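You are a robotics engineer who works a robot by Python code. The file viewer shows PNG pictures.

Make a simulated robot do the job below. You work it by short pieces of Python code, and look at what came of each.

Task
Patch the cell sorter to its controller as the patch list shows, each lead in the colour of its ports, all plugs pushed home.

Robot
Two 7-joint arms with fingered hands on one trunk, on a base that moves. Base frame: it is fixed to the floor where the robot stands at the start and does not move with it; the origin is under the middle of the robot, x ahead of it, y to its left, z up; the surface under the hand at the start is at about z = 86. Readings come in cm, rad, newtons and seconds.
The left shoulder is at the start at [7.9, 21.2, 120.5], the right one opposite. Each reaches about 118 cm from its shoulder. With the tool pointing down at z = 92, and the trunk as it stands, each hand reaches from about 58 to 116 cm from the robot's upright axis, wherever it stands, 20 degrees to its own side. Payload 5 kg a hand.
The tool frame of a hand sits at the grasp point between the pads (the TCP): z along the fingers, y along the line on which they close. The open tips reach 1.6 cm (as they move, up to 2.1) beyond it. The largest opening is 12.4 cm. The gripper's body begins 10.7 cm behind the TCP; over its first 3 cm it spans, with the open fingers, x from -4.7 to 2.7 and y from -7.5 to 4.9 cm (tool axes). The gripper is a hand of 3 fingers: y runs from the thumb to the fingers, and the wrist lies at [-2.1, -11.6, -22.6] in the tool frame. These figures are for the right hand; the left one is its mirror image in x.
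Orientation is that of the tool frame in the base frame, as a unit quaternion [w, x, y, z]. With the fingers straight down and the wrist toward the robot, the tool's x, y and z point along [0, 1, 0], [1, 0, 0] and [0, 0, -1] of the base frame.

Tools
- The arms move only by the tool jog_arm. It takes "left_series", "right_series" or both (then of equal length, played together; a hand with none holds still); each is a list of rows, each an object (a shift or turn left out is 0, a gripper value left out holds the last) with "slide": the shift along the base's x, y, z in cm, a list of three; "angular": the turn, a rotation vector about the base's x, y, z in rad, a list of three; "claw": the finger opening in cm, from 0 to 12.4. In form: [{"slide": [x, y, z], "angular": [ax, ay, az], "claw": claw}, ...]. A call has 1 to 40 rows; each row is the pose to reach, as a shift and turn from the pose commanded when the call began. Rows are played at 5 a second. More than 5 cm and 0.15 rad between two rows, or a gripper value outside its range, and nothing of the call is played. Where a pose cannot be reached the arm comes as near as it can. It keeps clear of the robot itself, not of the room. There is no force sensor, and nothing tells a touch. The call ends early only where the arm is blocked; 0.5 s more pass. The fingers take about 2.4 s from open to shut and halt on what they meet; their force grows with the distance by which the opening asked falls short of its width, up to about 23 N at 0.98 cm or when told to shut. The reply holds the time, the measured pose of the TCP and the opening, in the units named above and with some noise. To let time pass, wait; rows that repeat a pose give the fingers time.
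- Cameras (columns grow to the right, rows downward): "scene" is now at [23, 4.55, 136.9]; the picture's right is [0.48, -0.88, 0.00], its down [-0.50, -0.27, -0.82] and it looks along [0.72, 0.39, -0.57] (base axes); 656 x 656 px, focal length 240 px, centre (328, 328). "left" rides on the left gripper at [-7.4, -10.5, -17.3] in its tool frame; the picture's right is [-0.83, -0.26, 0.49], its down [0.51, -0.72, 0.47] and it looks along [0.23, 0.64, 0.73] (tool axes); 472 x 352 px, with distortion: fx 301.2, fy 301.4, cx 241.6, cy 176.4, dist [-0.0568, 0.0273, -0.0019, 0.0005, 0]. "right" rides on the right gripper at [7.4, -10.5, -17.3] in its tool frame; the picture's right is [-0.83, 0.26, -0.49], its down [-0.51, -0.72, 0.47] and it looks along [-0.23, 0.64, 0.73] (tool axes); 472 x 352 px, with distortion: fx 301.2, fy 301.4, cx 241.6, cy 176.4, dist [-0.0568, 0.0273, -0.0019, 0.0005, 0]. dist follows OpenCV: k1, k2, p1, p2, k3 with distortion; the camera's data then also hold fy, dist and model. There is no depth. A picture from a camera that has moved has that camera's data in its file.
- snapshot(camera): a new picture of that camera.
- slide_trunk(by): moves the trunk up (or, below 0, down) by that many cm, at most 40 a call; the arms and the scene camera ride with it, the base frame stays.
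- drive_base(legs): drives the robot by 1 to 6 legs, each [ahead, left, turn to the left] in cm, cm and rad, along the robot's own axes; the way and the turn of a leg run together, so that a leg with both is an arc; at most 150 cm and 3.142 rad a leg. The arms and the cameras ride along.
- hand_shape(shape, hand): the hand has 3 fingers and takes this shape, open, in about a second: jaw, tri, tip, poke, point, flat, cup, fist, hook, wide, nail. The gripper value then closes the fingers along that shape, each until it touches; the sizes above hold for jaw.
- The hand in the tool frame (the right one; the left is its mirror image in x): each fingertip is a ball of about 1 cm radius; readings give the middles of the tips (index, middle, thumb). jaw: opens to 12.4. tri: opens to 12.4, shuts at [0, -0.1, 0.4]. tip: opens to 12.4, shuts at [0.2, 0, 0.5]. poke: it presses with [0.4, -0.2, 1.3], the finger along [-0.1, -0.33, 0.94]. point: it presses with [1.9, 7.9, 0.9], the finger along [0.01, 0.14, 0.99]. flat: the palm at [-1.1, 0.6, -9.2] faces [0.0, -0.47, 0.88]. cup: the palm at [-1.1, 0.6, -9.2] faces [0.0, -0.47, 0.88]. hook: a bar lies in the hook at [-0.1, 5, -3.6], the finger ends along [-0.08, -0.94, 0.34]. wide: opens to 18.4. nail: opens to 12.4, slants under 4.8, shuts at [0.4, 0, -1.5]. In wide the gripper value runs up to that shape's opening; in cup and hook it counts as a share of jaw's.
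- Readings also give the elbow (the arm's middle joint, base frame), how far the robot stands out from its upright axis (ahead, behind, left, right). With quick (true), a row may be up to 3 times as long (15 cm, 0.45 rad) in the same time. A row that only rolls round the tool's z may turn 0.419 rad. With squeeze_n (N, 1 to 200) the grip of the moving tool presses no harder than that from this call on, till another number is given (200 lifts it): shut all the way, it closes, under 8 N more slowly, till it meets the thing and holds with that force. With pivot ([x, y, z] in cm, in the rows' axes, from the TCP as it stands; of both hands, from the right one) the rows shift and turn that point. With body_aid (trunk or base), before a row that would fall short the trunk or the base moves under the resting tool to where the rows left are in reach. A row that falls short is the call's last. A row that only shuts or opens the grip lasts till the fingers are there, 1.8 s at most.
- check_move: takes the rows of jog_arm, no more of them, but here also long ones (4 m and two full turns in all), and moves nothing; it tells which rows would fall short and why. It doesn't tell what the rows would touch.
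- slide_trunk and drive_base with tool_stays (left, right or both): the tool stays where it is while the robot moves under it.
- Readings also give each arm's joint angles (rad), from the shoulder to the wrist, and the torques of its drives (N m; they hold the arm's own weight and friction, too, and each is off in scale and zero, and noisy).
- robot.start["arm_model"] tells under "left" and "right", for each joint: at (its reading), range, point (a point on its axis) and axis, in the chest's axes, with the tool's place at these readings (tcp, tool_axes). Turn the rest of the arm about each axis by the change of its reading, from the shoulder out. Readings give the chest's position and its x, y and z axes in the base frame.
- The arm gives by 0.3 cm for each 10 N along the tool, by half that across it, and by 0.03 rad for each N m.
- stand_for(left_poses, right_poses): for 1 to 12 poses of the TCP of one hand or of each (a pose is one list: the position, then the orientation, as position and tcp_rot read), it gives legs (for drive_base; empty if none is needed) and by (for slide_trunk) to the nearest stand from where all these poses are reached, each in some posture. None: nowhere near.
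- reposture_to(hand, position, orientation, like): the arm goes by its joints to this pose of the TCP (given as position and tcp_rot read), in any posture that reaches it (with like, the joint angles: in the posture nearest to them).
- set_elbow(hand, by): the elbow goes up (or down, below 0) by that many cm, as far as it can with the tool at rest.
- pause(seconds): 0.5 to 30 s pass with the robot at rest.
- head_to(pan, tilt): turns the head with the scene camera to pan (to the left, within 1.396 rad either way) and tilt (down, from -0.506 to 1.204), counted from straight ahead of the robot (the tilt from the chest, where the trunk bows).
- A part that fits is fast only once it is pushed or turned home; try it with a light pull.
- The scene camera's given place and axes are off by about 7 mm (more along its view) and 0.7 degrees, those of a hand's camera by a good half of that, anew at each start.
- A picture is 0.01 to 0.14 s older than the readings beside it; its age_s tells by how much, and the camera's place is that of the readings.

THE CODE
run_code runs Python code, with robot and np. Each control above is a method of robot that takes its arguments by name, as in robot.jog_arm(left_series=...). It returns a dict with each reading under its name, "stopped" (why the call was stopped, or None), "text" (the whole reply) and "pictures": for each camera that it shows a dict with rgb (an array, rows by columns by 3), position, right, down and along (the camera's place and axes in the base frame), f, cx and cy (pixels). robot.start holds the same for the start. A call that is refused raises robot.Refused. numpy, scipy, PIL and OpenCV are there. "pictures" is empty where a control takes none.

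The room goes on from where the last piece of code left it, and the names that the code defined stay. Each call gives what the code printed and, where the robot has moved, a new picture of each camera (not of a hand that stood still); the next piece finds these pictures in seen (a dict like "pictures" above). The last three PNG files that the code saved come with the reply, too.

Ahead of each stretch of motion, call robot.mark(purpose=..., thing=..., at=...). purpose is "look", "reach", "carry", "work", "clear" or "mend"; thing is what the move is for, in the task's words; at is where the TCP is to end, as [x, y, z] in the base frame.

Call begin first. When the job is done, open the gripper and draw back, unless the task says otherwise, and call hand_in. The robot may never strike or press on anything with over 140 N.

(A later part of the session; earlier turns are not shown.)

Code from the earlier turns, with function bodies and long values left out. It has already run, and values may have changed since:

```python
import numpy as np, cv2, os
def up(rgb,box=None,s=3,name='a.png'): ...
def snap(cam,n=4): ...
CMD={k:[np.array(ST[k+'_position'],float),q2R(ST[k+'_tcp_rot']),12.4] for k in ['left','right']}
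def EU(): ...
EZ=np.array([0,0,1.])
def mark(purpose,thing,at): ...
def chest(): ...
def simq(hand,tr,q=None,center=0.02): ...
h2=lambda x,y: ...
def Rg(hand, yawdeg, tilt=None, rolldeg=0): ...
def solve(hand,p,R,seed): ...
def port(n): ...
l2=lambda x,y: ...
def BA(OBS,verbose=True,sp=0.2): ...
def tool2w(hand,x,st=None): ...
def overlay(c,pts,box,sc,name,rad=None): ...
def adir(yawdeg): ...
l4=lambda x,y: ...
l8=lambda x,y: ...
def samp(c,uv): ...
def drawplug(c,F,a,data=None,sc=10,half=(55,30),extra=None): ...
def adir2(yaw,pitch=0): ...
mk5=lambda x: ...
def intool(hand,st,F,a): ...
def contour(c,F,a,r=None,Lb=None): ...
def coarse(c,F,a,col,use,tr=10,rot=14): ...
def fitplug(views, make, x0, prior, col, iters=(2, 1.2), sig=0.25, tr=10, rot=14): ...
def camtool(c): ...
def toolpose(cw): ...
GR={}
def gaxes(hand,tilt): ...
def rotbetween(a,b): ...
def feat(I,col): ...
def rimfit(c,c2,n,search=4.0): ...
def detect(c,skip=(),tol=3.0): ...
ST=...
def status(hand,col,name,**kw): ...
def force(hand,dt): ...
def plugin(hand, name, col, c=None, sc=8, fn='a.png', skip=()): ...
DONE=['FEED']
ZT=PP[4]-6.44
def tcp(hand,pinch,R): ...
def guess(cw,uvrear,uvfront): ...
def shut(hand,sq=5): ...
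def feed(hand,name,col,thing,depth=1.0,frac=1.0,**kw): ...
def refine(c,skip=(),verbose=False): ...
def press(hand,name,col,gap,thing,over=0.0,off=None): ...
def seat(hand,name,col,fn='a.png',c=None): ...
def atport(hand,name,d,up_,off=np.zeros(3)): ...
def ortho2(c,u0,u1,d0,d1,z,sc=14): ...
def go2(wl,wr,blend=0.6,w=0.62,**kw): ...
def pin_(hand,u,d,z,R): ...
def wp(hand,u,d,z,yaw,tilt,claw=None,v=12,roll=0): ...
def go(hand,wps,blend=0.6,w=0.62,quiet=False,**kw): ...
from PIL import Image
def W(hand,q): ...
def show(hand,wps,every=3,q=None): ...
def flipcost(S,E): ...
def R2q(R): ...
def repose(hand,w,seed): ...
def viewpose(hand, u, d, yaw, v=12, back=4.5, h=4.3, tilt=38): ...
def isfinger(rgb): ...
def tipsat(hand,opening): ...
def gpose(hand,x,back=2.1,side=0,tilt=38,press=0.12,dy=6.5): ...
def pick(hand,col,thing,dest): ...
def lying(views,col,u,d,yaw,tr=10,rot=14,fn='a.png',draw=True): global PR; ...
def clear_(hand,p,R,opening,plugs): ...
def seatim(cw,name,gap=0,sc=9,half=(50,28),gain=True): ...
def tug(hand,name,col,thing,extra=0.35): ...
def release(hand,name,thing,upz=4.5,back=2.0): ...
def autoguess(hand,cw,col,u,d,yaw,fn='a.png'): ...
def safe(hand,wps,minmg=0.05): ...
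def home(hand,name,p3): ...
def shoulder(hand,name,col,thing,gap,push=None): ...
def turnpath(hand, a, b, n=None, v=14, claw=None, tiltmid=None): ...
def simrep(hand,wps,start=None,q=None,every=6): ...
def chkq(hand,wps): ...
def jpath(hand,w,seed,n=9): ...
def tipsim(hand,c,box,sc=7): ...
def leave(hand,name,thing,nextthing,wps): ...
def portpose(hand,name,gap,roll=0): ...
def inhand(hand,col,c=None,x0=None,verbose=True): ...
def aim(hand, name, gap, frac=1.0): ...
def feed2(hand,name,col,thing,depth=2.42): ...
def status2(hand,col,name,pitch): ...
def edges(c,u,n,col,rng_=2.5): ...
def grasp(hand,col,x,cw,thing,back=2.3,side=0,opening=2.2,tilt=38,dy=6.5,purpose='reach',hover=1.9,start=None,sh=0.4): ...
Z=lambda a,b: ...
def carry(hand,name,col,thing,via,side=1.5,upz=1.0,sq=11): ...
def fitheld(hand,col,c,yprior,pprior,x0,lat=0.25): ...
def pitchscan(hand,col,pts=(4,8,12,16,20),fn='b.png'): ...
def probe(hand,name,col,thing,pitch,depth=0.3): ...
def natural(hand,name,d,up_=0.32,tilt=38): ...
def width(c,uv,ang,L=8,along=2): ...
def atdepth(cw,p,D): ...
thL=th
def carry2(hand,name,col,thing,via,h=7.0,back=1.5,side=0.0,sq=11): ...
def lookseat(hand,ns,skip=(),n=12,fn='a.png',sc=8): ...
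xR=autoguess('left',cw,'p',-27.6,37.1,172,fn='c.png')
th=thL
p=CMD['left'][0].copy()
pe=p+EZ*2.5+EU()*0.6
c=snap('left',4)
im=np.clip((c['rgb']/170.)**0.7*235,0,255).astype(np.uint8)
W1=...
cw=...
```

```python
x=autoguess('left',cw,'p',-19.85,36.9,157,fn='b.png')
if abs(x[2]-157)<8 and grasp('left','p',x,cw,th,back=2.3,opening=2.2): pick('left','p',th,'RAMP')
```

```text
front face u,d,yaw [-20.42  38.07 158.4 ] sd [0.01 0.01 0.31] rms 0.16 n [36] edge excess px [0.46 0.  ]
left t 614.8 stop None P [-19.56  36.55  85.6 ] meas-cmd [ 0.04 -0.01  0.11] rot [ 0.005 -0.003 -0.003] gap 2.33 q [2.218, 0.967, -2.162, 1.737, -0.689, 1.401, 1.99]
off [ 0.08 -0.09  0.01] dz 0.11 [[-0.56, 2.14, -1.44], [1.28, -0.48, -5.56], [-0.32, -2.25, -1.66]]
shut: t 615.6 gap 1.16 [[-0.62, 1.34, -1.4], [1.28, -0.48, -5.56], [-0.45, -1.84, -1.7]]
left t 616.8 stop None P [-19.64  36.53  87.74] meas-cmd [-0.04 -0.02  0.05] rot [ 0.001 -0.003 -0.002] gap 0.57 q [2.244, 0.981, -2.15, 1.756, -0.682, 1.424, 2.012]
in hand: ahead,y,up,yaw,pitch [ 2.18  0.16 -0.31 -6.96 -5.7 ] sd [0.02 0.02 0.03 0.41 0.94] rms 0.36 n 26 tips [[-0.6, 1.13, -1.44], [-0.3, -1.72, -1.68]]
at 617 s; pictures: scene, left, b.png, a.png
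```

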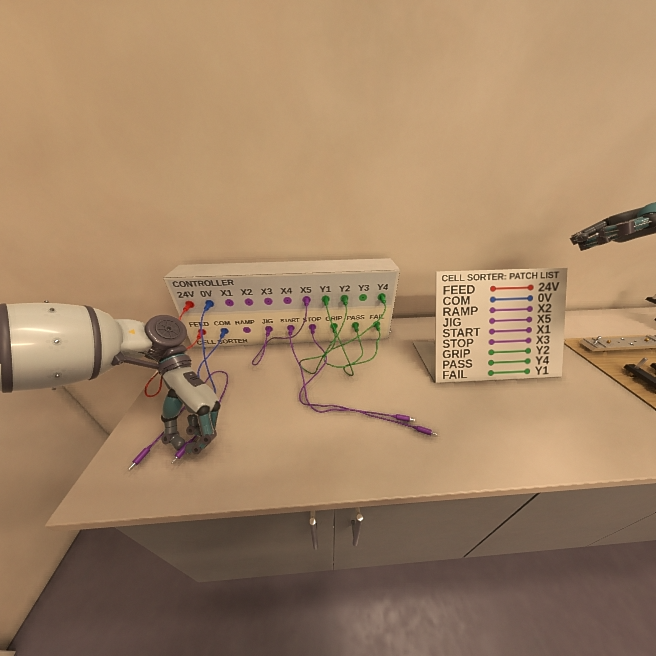

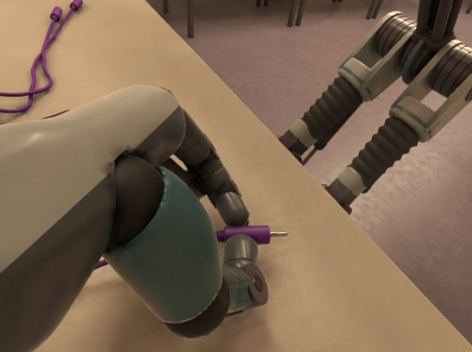

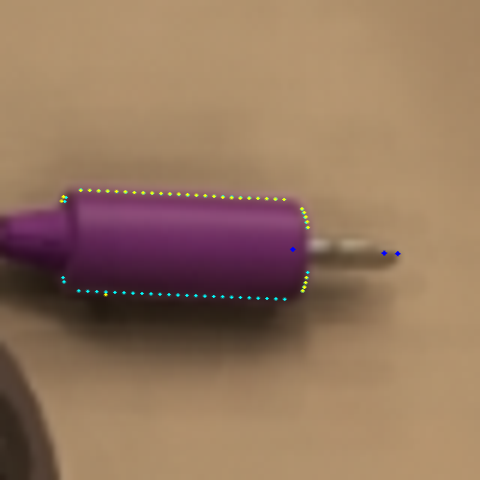

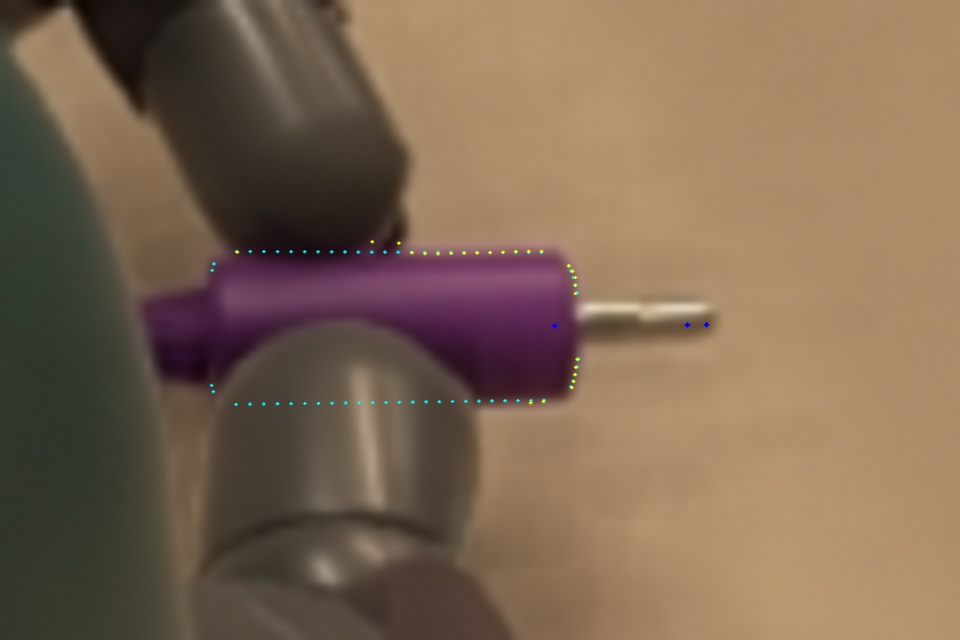

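```python
via=[wp('left',-18.5,34,93,140,35,0,10),wp('left',-15.5,27,97,88,32,0,14),wp('left',-13.5,17,98,35,35,0,14)]
g=carry2('left','RAMP','p',th,via,h=4.5,back=3.0,side=0.0)
cs=refine(snap('scene',6));up(cs['rgb'],(110,280,370,490),4,'b.png')
```

```text
31 rows; every row is in reach
left fingertips at the last pose, as now bent (base frame): [[82.3, 68.0, 92.9], [78.8, 64.6, 95.7], [83.1, 65.3, 92.9]]
sim: err 0.0 margin 0.07 |q2| range 0.44 1.0 elbow z min 119 q end [ 2.25  0.57 -2.08  1.77 -2.21  1.71  0.06]
left t 623.3 stop None P [-14.05   4.31  91.52] meas-cmd [0.16 0.12 0.06] rot [0.005 0.004 0.001] gap 0.4 q [2.37, 0.494, -2.255, 1.768, -2.1, 1.593, 0.134]
in hand: ahead,y,up,yaw,pitch [ 2.15  0.05 -0.32 -6.82 -0.63] sd [0.02 0.03 0.03 0.39 1.46] rms 0.08 n 22 tips [[-0.63, 1.0, -1.41], [-0.29, -1.56, -1.59]]
['X1', 'X2', 'RAMP'] [ 0.02   0.012 -0.102 -0.     0.    -0.001] 0.07415441302856607
tip-port u,d,z [ 0.15  1.14 -0.05] axis yaw,pitch [ 0.3 -0.8] tool(cam)-cmd [ 0.08 -0.03  0.05]
at 623 s; pictures: scene, left, a.png, b.png
```

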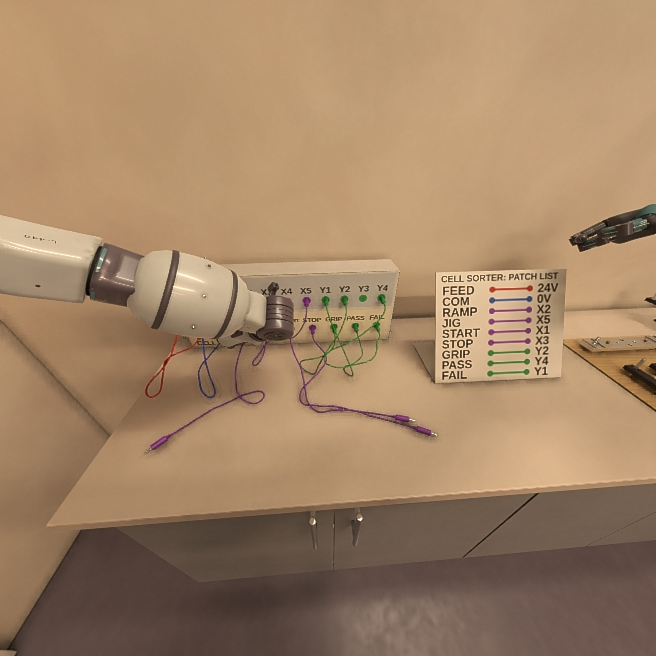

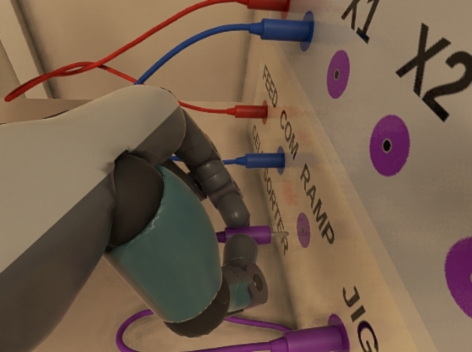

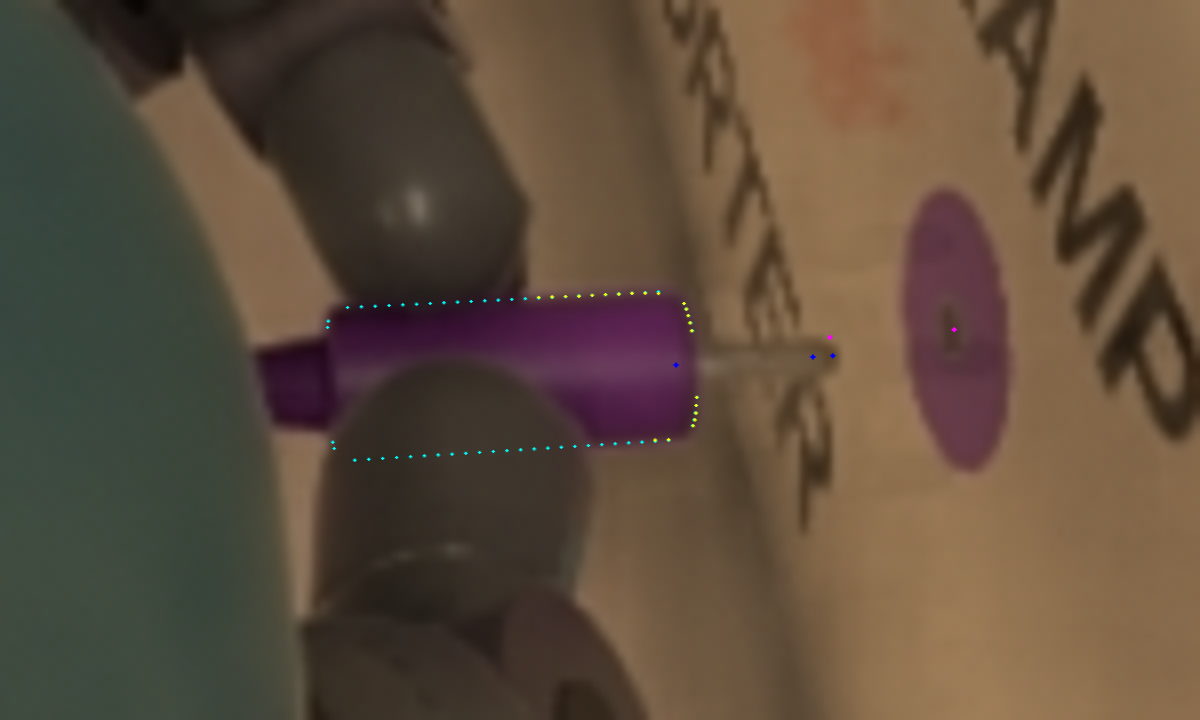

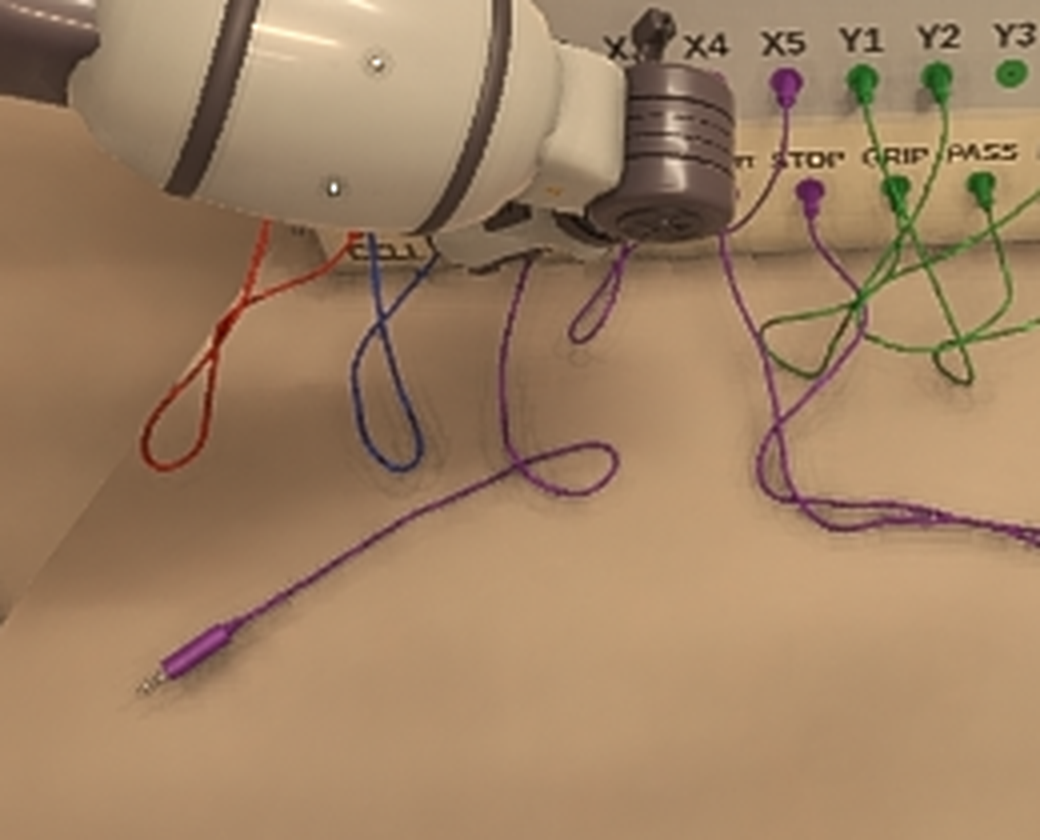

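```python
ok=feed2('left','RAMP','p',th,depth=2.65);print(ok)
if ok: cw=lookseat('left',['0V','COM','JIG','RAMP'],('RAMP',))
```

```text
left t 625.0 stop None P [-14.32   2.6   91.53] meas-cmd [0.06 0.15 0.05] rot [ 0.002  0.    -0.002] gap 0.43 q [2.339, 0.511, -2.204, 1.731, -2.138, 1.606, 0.084]
in hand: ahead,y,up,yaw,pitch [ 2.07  0.07 -0.31 -6.89 -1.46] sd [0.01 0.02 0.03 0.4  0.93] rms 0.09 n 23 tips [[-0.63, 1.0, -1.41], [-0.29, -1.56, -1.59]]
entered [-0.09 -0.38 -0.08] force [1.  1.8 1.1]
left t 627.0 stop None P [-14.29   1.08  91.56] meas-cmd [0.09 0.68 0.09] rot [ 0.004  0.001 -0.001] gap 0.41 q [2.328, 0.496, -2.197, 1.682, -2.138, 1.59, 0.056]
force [-1.9 17.7 -1.1] [[-0.63, 1.0, -1.41], [1.3, -0.26, -7.06], [0.0, -1.52, -1.7]]
['X1', 'X2', 'X3'] [ 0.029 -0.072 -0.056  0.001  0.001  0.001] 0.14483332670403115
True
['X1', 'X2', 'X3'] [ 0.03  -0.071 -0.054  0.001  0.001  0.001] 0.15362823281665783
at 627 s; pictures: scene, left, b.png, a.png
```

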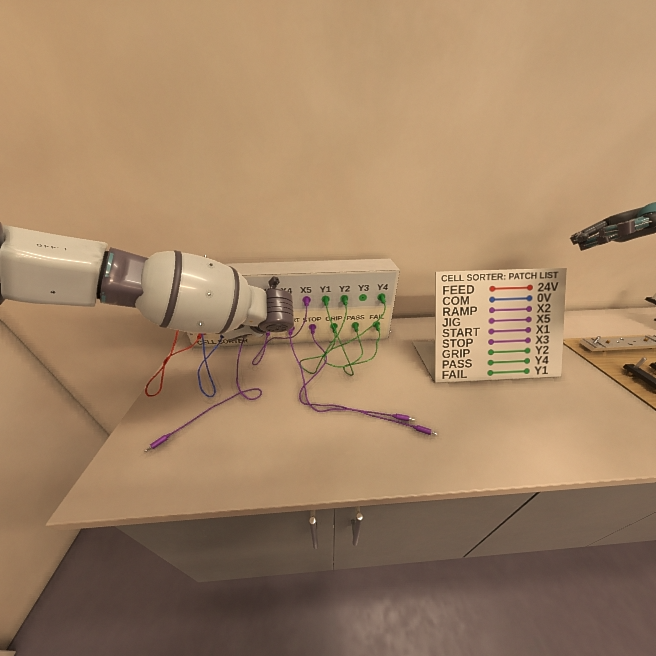

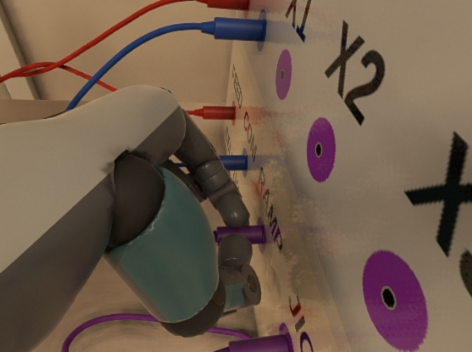

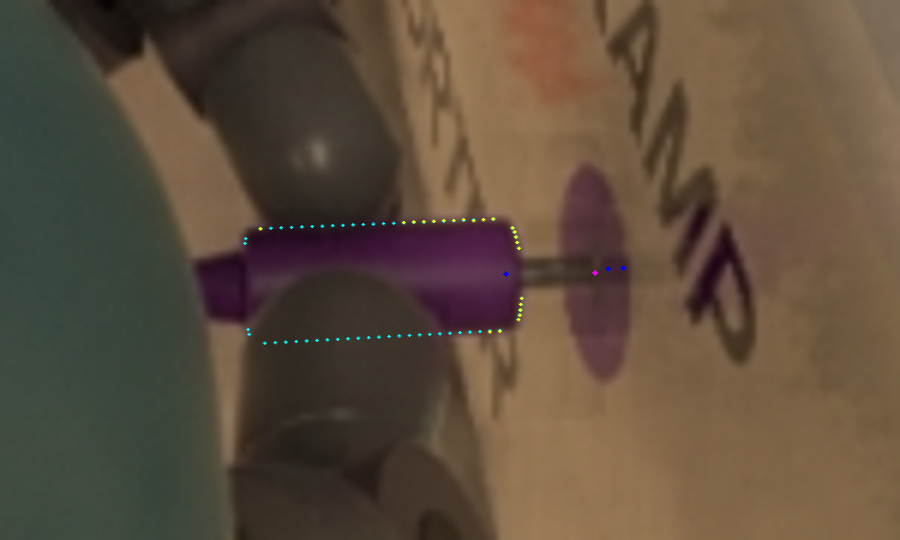

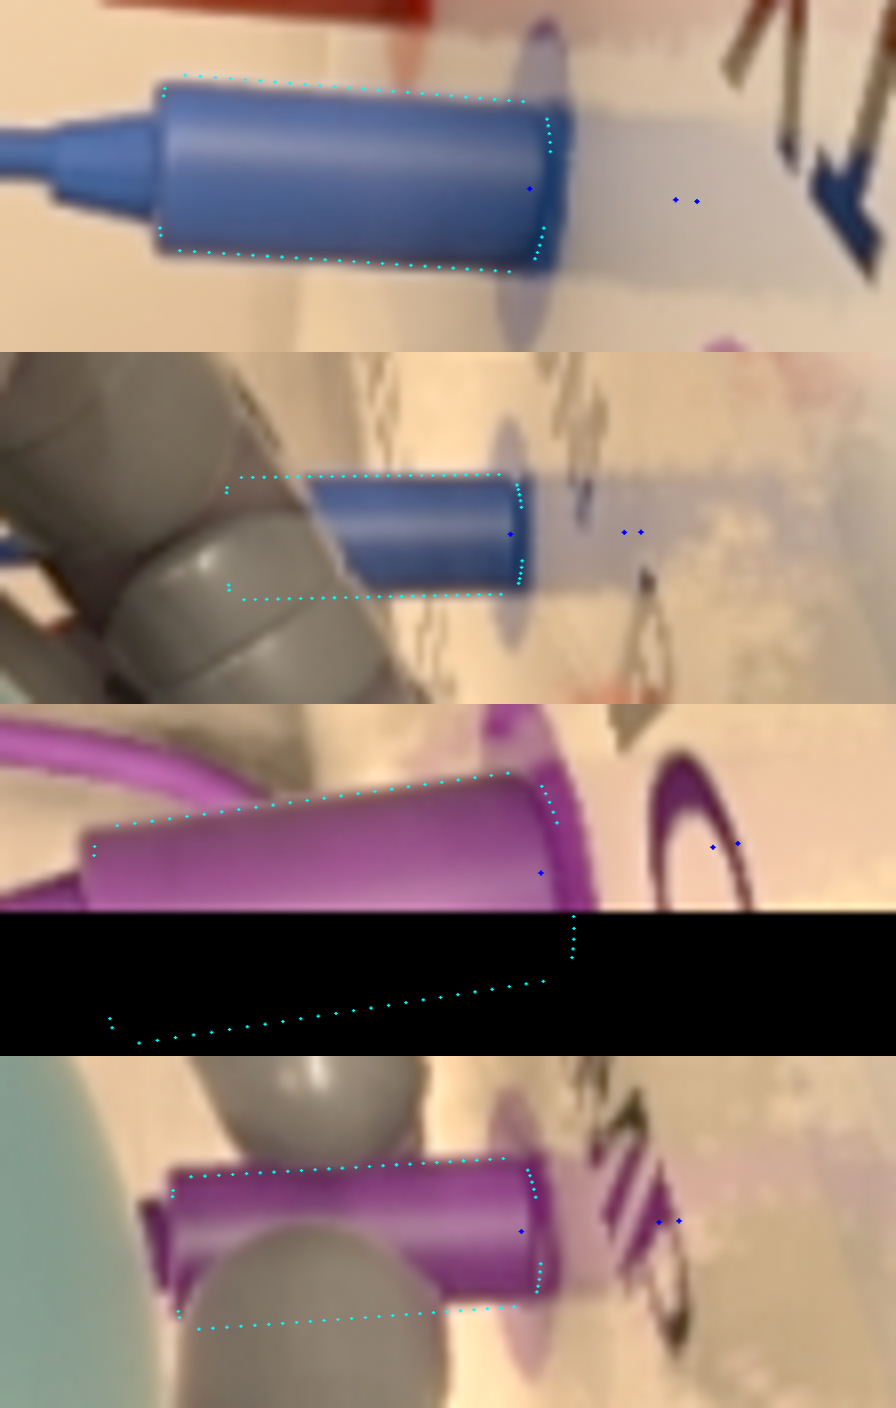

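```python
im_=tug('left','RAMP','p',th,0.4)
cw=lookseat('left',['0V','JIG','RAMP'],('RAMP',))
cs=refine(snap('scene',8));Image.fromarray(ortho2(cs,-45,45,-2,50,ZT+0.4,14)).save('b.png')
```

```text
left t 628.1 stop None P [-14.15   1.25  91.6 ] meas-cmd [ 0.22 -0.22  0.13] rot [ 0.004 -0.001 -0.001] gap 0.25 q [2.332, 0.503, -2.197, 1.696, -2.14, 1.595, 0.063]
pull force [-0.7 -4.3 -0.5]
['X1', 'X2', 'X3'] [-0.048  0.019  0.049  0.     0.     0.001] 0.07711842732692276
['X1', 'X2', 'X3'] [-0.046  0.018  0.056  0.     0.     0.   ] 0.07647481864387373
at 628 s; pictures: scene, a.png, b.png
```

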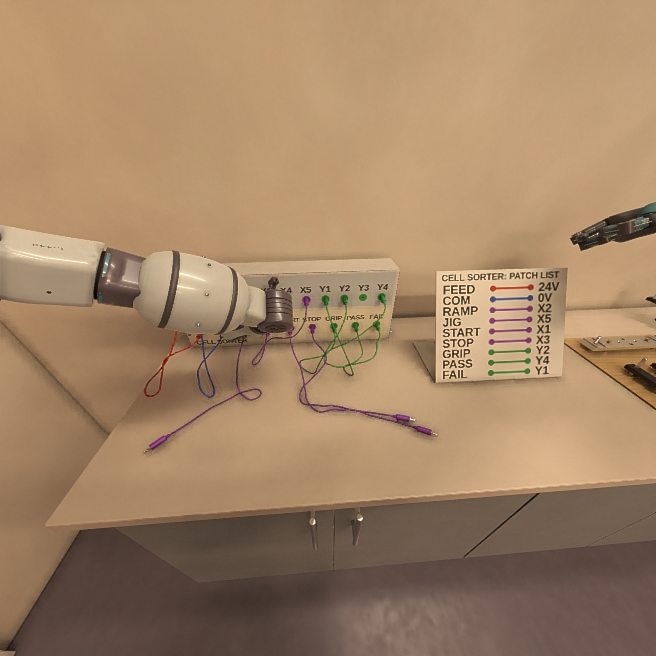

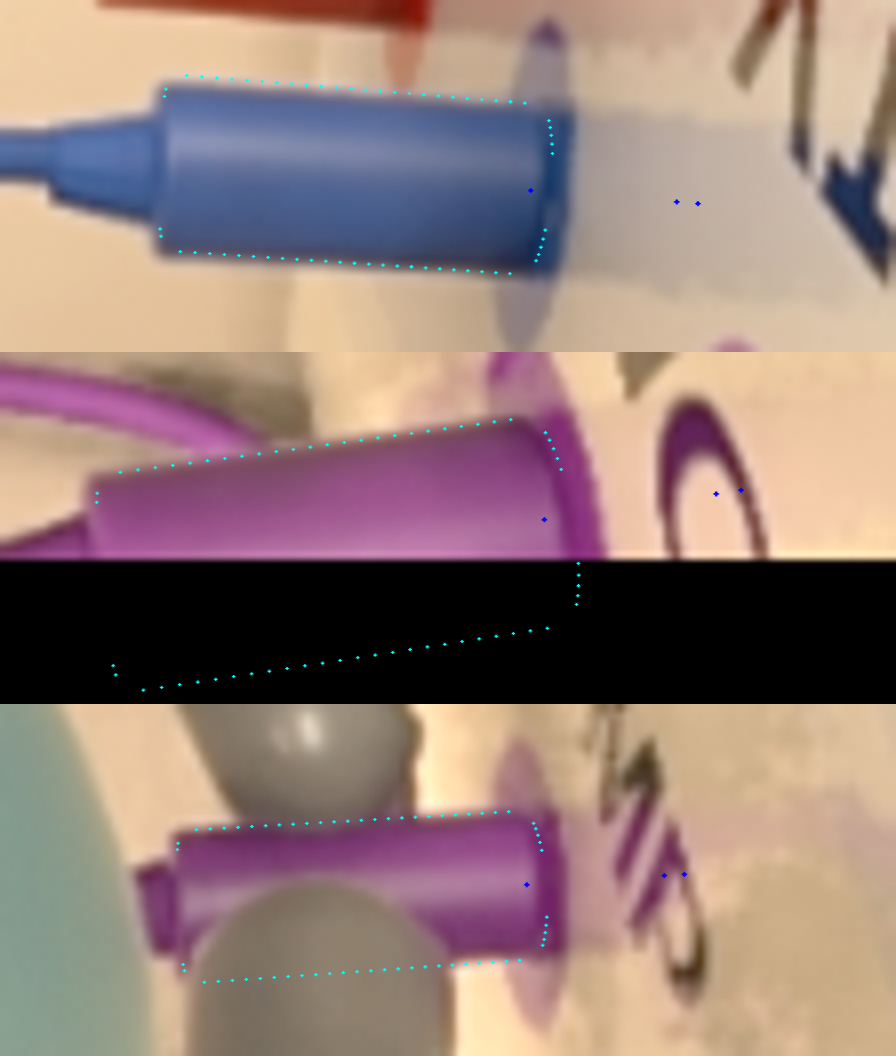

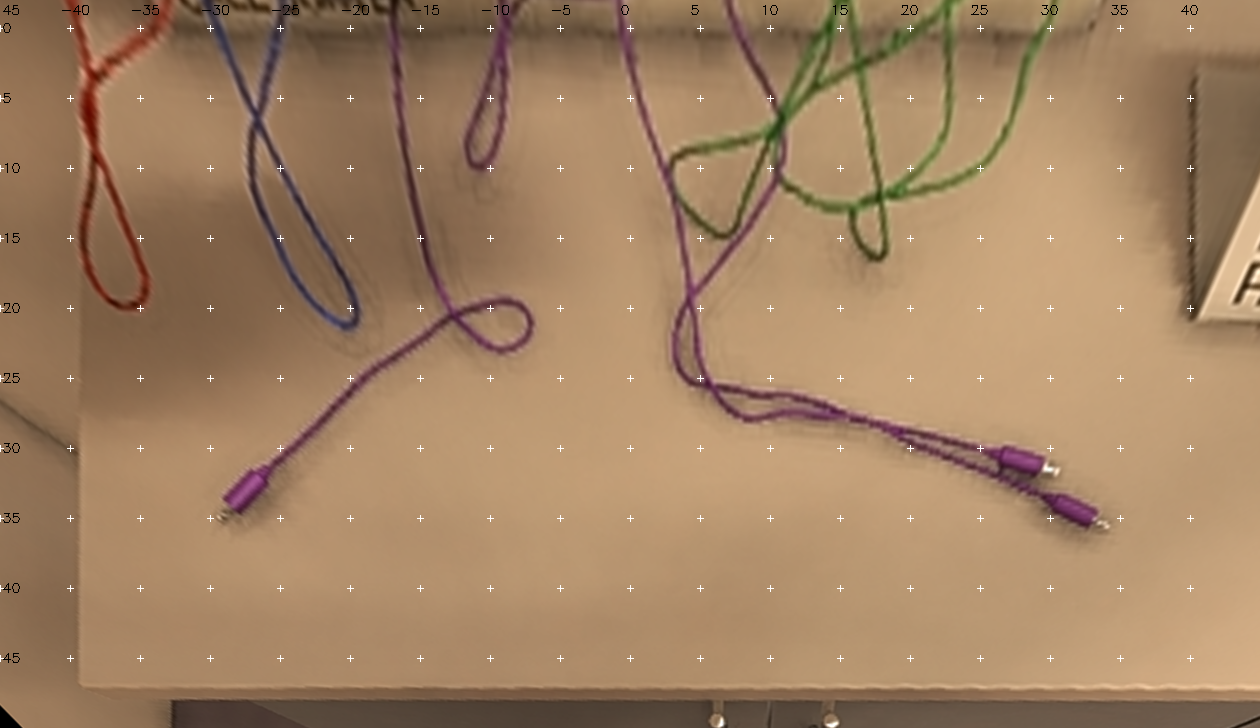

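```python
DONE.append('RAMP')
V=viewpose('left',31.8,34.4,-118,back=4.0)
Wl=[wp('left',-11,13,103,-15,38,2.4,14),wp('left',4,22,103,-60,38,2.4,16),wp('left',22,30,96,-108,38,2.4,16),V]
thn='purple lead for START, second plug'
ok=leave('left','RAMP',th,thn,Wl);th=thn
if ok:
    cw=refine(snap('left',6),verbose=True);x=autoguess('left',cw,'p',31.8,34.4,-118,fn='b.png')
    Image.fromarray(ortho2(cw,20,42,24,42,ZT+0.5,40)).save('a.png')
```

```text
30 rows; every row is in reach
left fingertips at the last pose, as now bent (base frame): [[69.5, 17.8, 90.5], [68.6, 22.9, 93.8], [67.0, 18.6, 90.4]]
sim: err 0.0 margin 0.14 |q2| range 0.52 0.85 elbow z min 101 q end [ 1.59  0.52 -1.42  2.15 -2.48  0.95 -1.58]
left t 636.2 stop None P [28.92 32.83 89.05] meas-cmd [-0.    0.09  0.  ] rot [-0.003  0.001  0.001] gap 2.36 q [2.098, 0.461, -1.963, 2.143, -2.658, 0.672, -1.007]
front face u,d,yaw [  32.77   35.07 -115.89] sd [0.01 0.01 0.26] rms 0.37 n [59] edge excess px [-0.12  0.01]
at 636 s; pictures: scene, left, b.png, a.png
```

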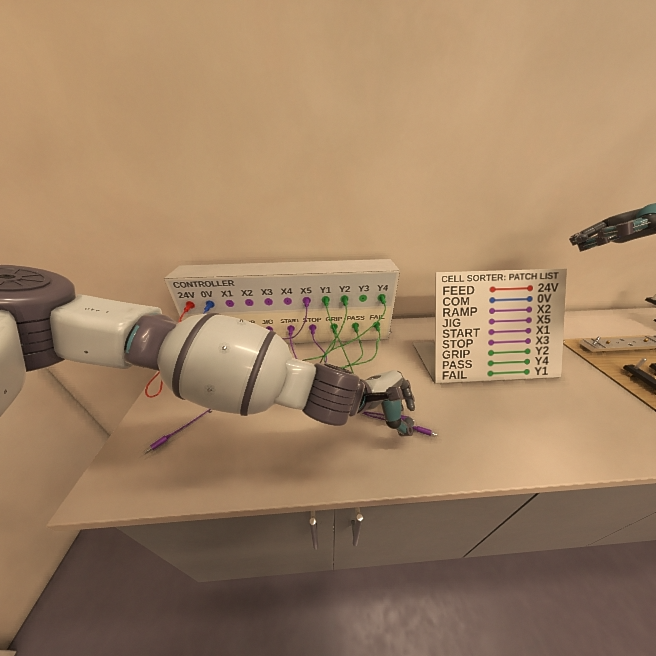

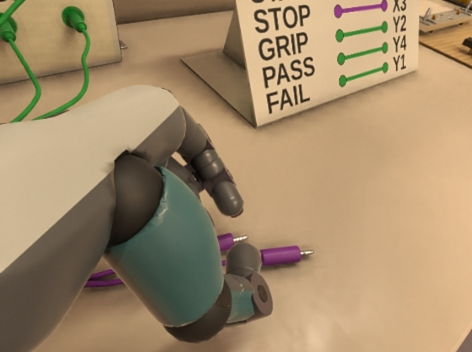

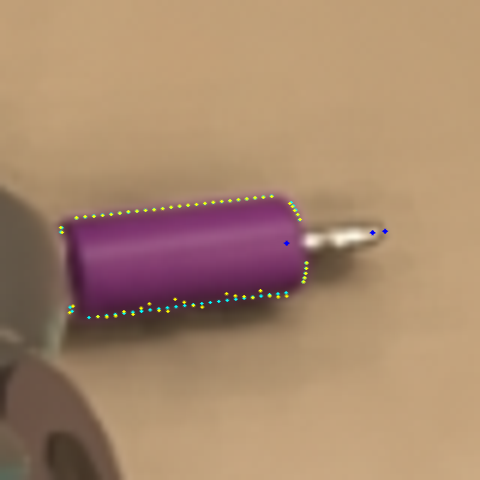

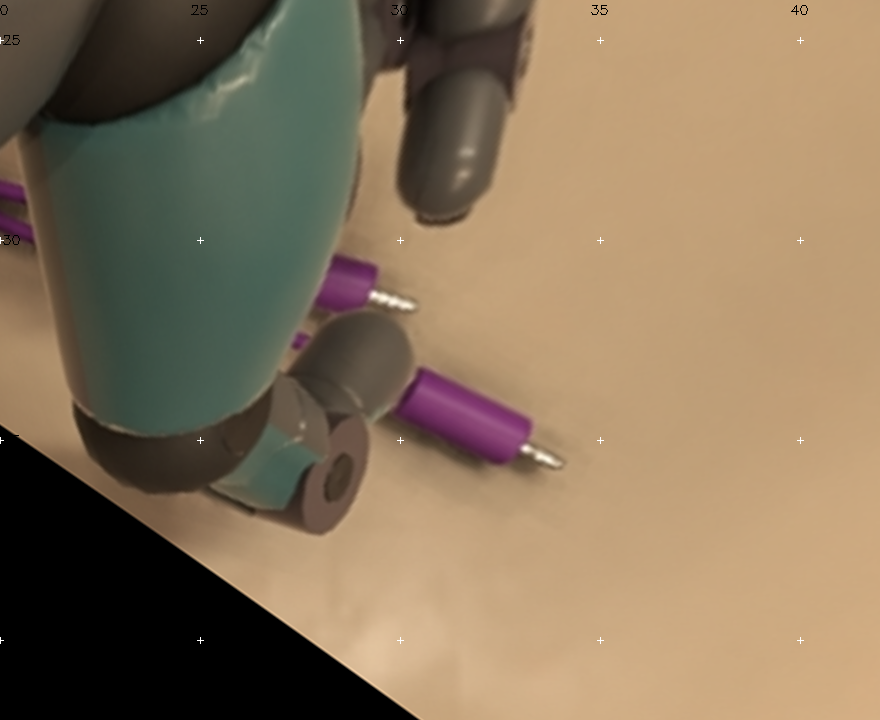

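```python
pg,R=gpose('left',x,2.25,-0.1);cl=clear_('left',pg,R,2.1,[x,(29.15,31.25,-103)]);print(cl)
if cl[0][1]>0.05:
    ok=grasp('left','p',x,cw,th,back=2.25,side=-0.1,opening=2.1)
    c=snap('left',4);im=np.clip((c['rgb']/170.)**0.7*235,0,255).astype(np.uint8);up(im,(160,150,330,300),5,'b.png')
    if ok: pick('left','p',th,'X1')
```

```text
[[0.43, -0.09], [0.56, 3.27]]
at 636 s; pictures: none, as the robot has not moved
```

```python
pg,R=gpose('left',x,2.15,-0.15);print(clear_('left',pg,R,2.1,[x,(29.15,31.25,-103)]))
ok=grasp('left','p',x,cw,th,back=2.15,side=-0.15,opening=2.1)
c=snap('left',4);im=np.clip((c['rgb']/170.)**0.7*235,0,255).astype(np.uint8);up(im,(160,150,330,300),5,'b.png')
if ok: pick('left','p',th,'X1')
```

```text
[[0.38, -0.02], [0.61, 3.38]]
left t 638.3 stop None P [31.73 34.45 86.21] meas-cmd [ 0.13 -0.02  0.71] rot [ 0.009 -0.016  0.002] gap 2.21 q [2.0, 0.396, -1.934, 2.135, -2.749, 0.794, -0.962]
off [ 0.04 -0.15  0.02] dz 0.71 [[-0.47, 2.06, -1.46], [1.41, -0.47, -5.74], [-0.34, -2.05, -1.61]]
at 638 s; pictures: scene, left, b.png
```

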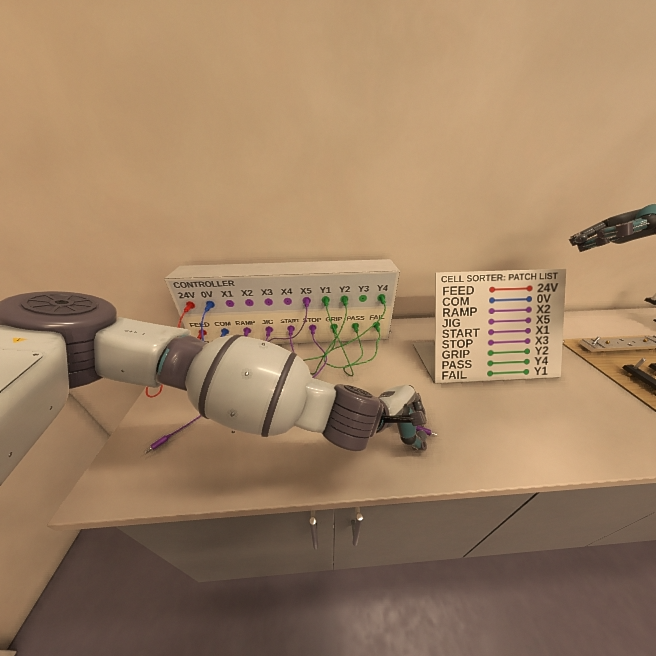

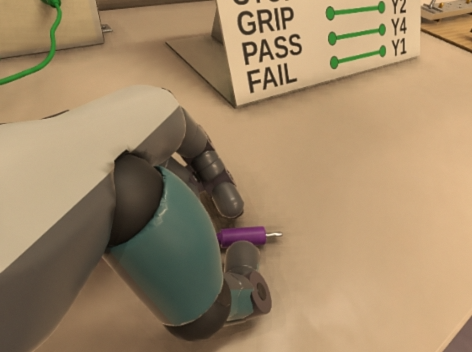

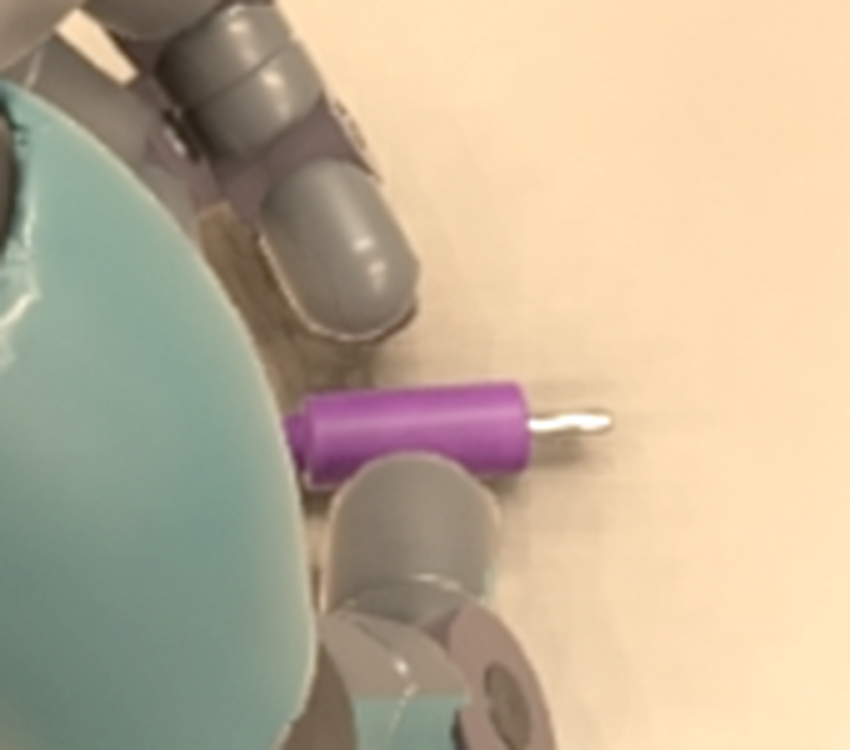

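```python
x=np.array([32.77,35.07,-115.89])
off=np.array([0.04,-0.15,0.02])
pg,R=gpose('left',x,2.25,-0.15,tilt=26)
Wg=[(CMD['left'][0]+EZ*1.0,None,2.1,4),(pg+off+EZ*0.8,R,2.1,4),(pg+off,None,2.1,3)]
mark('reach',th,pg+off)
if safe('left',Wg):
    go('left',Wg,blend=0.3,squeeze_n=5);GR['left']=dict(tilt=26,tq=np.array(ST['left_joint torques']))
    dz=ST['left_position'][2]-CMD['left'][0][2];print('dz',dz,ST['left_fingertips'])
    c=snap('left',4);im=np.clip((c['rgb']/170.)**0.7*235,0,255).astype(np.uint8);up(im,(160,150,330,300),5,'b.png')
    if dz<0.42: pick('left','p',th,'X1')
```

```text
8 rows; every row is in reach
left fingertips at the last pose, as now bent (base frame): [[69.8, 15.0, 86.9], [67.3, 18.6, 90.0], [65.6, 15.4, 86.9]]
sim: err 0.0 margin 0.17 |q2| range 0.38 0.45 elbow z min 105 q end [ 1.73  0.38 -1.62  2.12 -2.58  1.13 -1.43]
left t 640.1 stop None P [31.32 34.31 85.52] meas-cmd [ 0.11 -0.01  0.13] rot [ 0.003 -0.002 -0.005] gap 2.2 q [2.129, 0.293, -1.997, 2.128, -2.594, 0.92, -1.028]
dz 0.13315223583950342 [[-0.47, 2.06, -1.46], [1.28, -0.43, -5.82], [-0.34, -2.05, -1.61]]
shut: t 641.6 gap 0.79 [[-0.59, 1.15, -1.6], [1.33, -0.37, -6.42], [-0.35, -1.53, -1.62]]
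left t 642.9 stop None P [31.26 34.35 87.6 ] meas-cmd [0.05 0.03 0.01] rot [-0.001  0.004 -0.002] gap 0.63 q [2.155, 0.302, -1.977, 2.143, -2.55, 0.92, -1.038]
in hand: ahead,y,up,yaw,pitch [ 1.94 -0.06 -0.32 -6.75 -1.62] sd [0.01 0.02 0.03 0.39 0.88] rms 0.49 n 28 tips [[-0.65, 1.19, -1.4], [-0.35, -1.53, -1.62]]
at 643 s; pictures: scene, left, b.png, a.png
```

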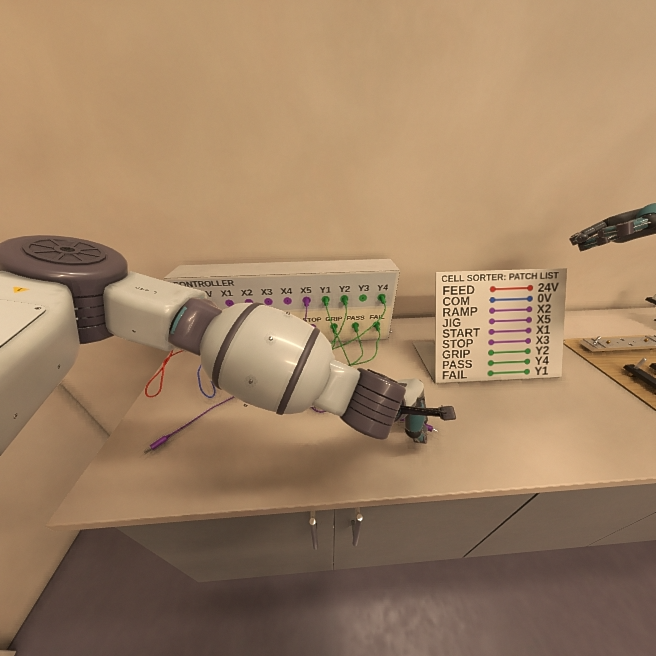

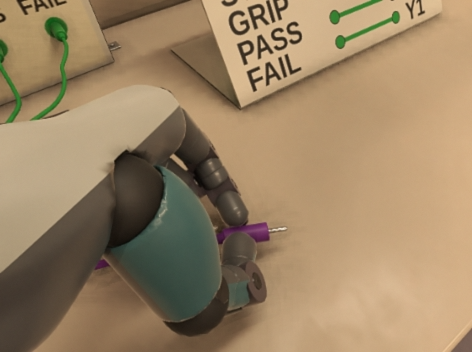

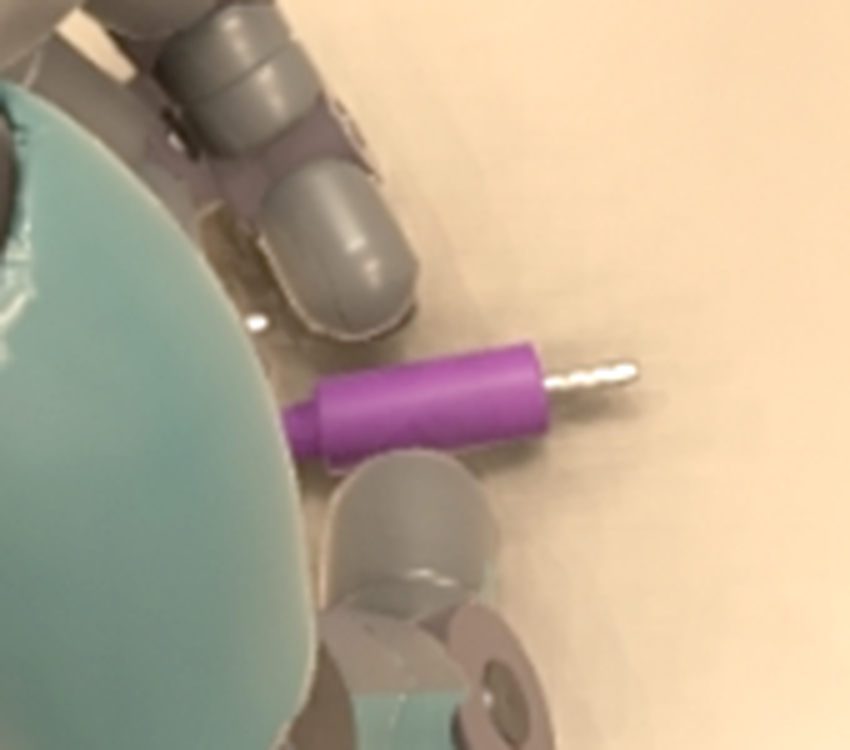

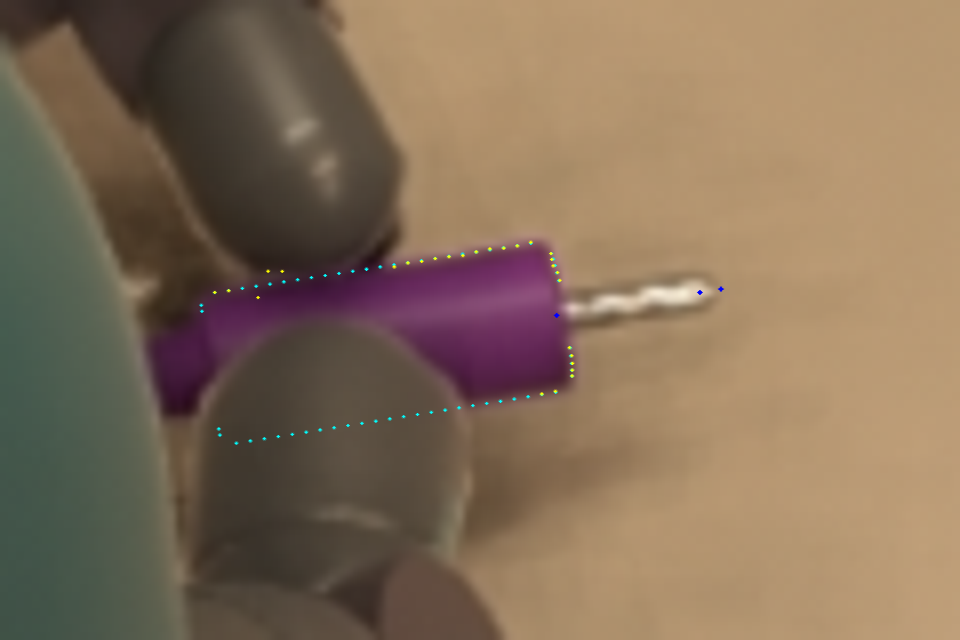

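```python
via=[wp('left',27,32,95,-108,26,0,10),wp('left',12,26,103,-72,26,0,14),wp('left',-6,19,106,-30,26,0,14)]
g=carry('left','X1','p',th,via,side=1.0,upz=1.5)
cs=refine(snap('scene',6));up(cs['rgb'],(130,280,450,490),4,'b.png')
```

```text
30 rows; every row is in reach
left fingertips at the last pose, as now bent (base frame): [[81.4, 71.1, 102.9], [78.5, 68.1, 106.6], [82.2, 68.5, 103.0]]
sim: err 0.0 margin 0.18 |q2| range 0.34 0.78 elbow z min 115 q end [ 2.39  0.64 -1.99  1.72 -1.98  1.77 -0.25]
left t 649.2 stop None P [-17.44   4.36 101.23] meas-cmd [-0.09  0.01 -0.18] rot [-0.002  0.004 -0.004] gap 0.46 q [2.409, 0.628, -2.025, 1.723, -1.958, 1.749, -0.251]
in hand: ahead,y,up,yaw,pitch [ 2.06 -0.1  -0.32 -6.8  12.52] sd [0.01 0.02 0.03 0.39 0.8 ] rms 0.09 n 23 tips [[-0.65, 1.19, -1.4], [-0.23, -1.46, -1.54]]
['X2'] [ 0.02   0.012 -0.012 -0.     0.    -0.   ] 0.006993708165737189
tip-port u,d,z [0.01 1.14 0.55] axis yaw,pitch [ 0.1 12.2] tool(cam)-cmd [ 0.01 -0.05 -0.12]
at 649 s; pictures: scene, left, a.png, b.png
```

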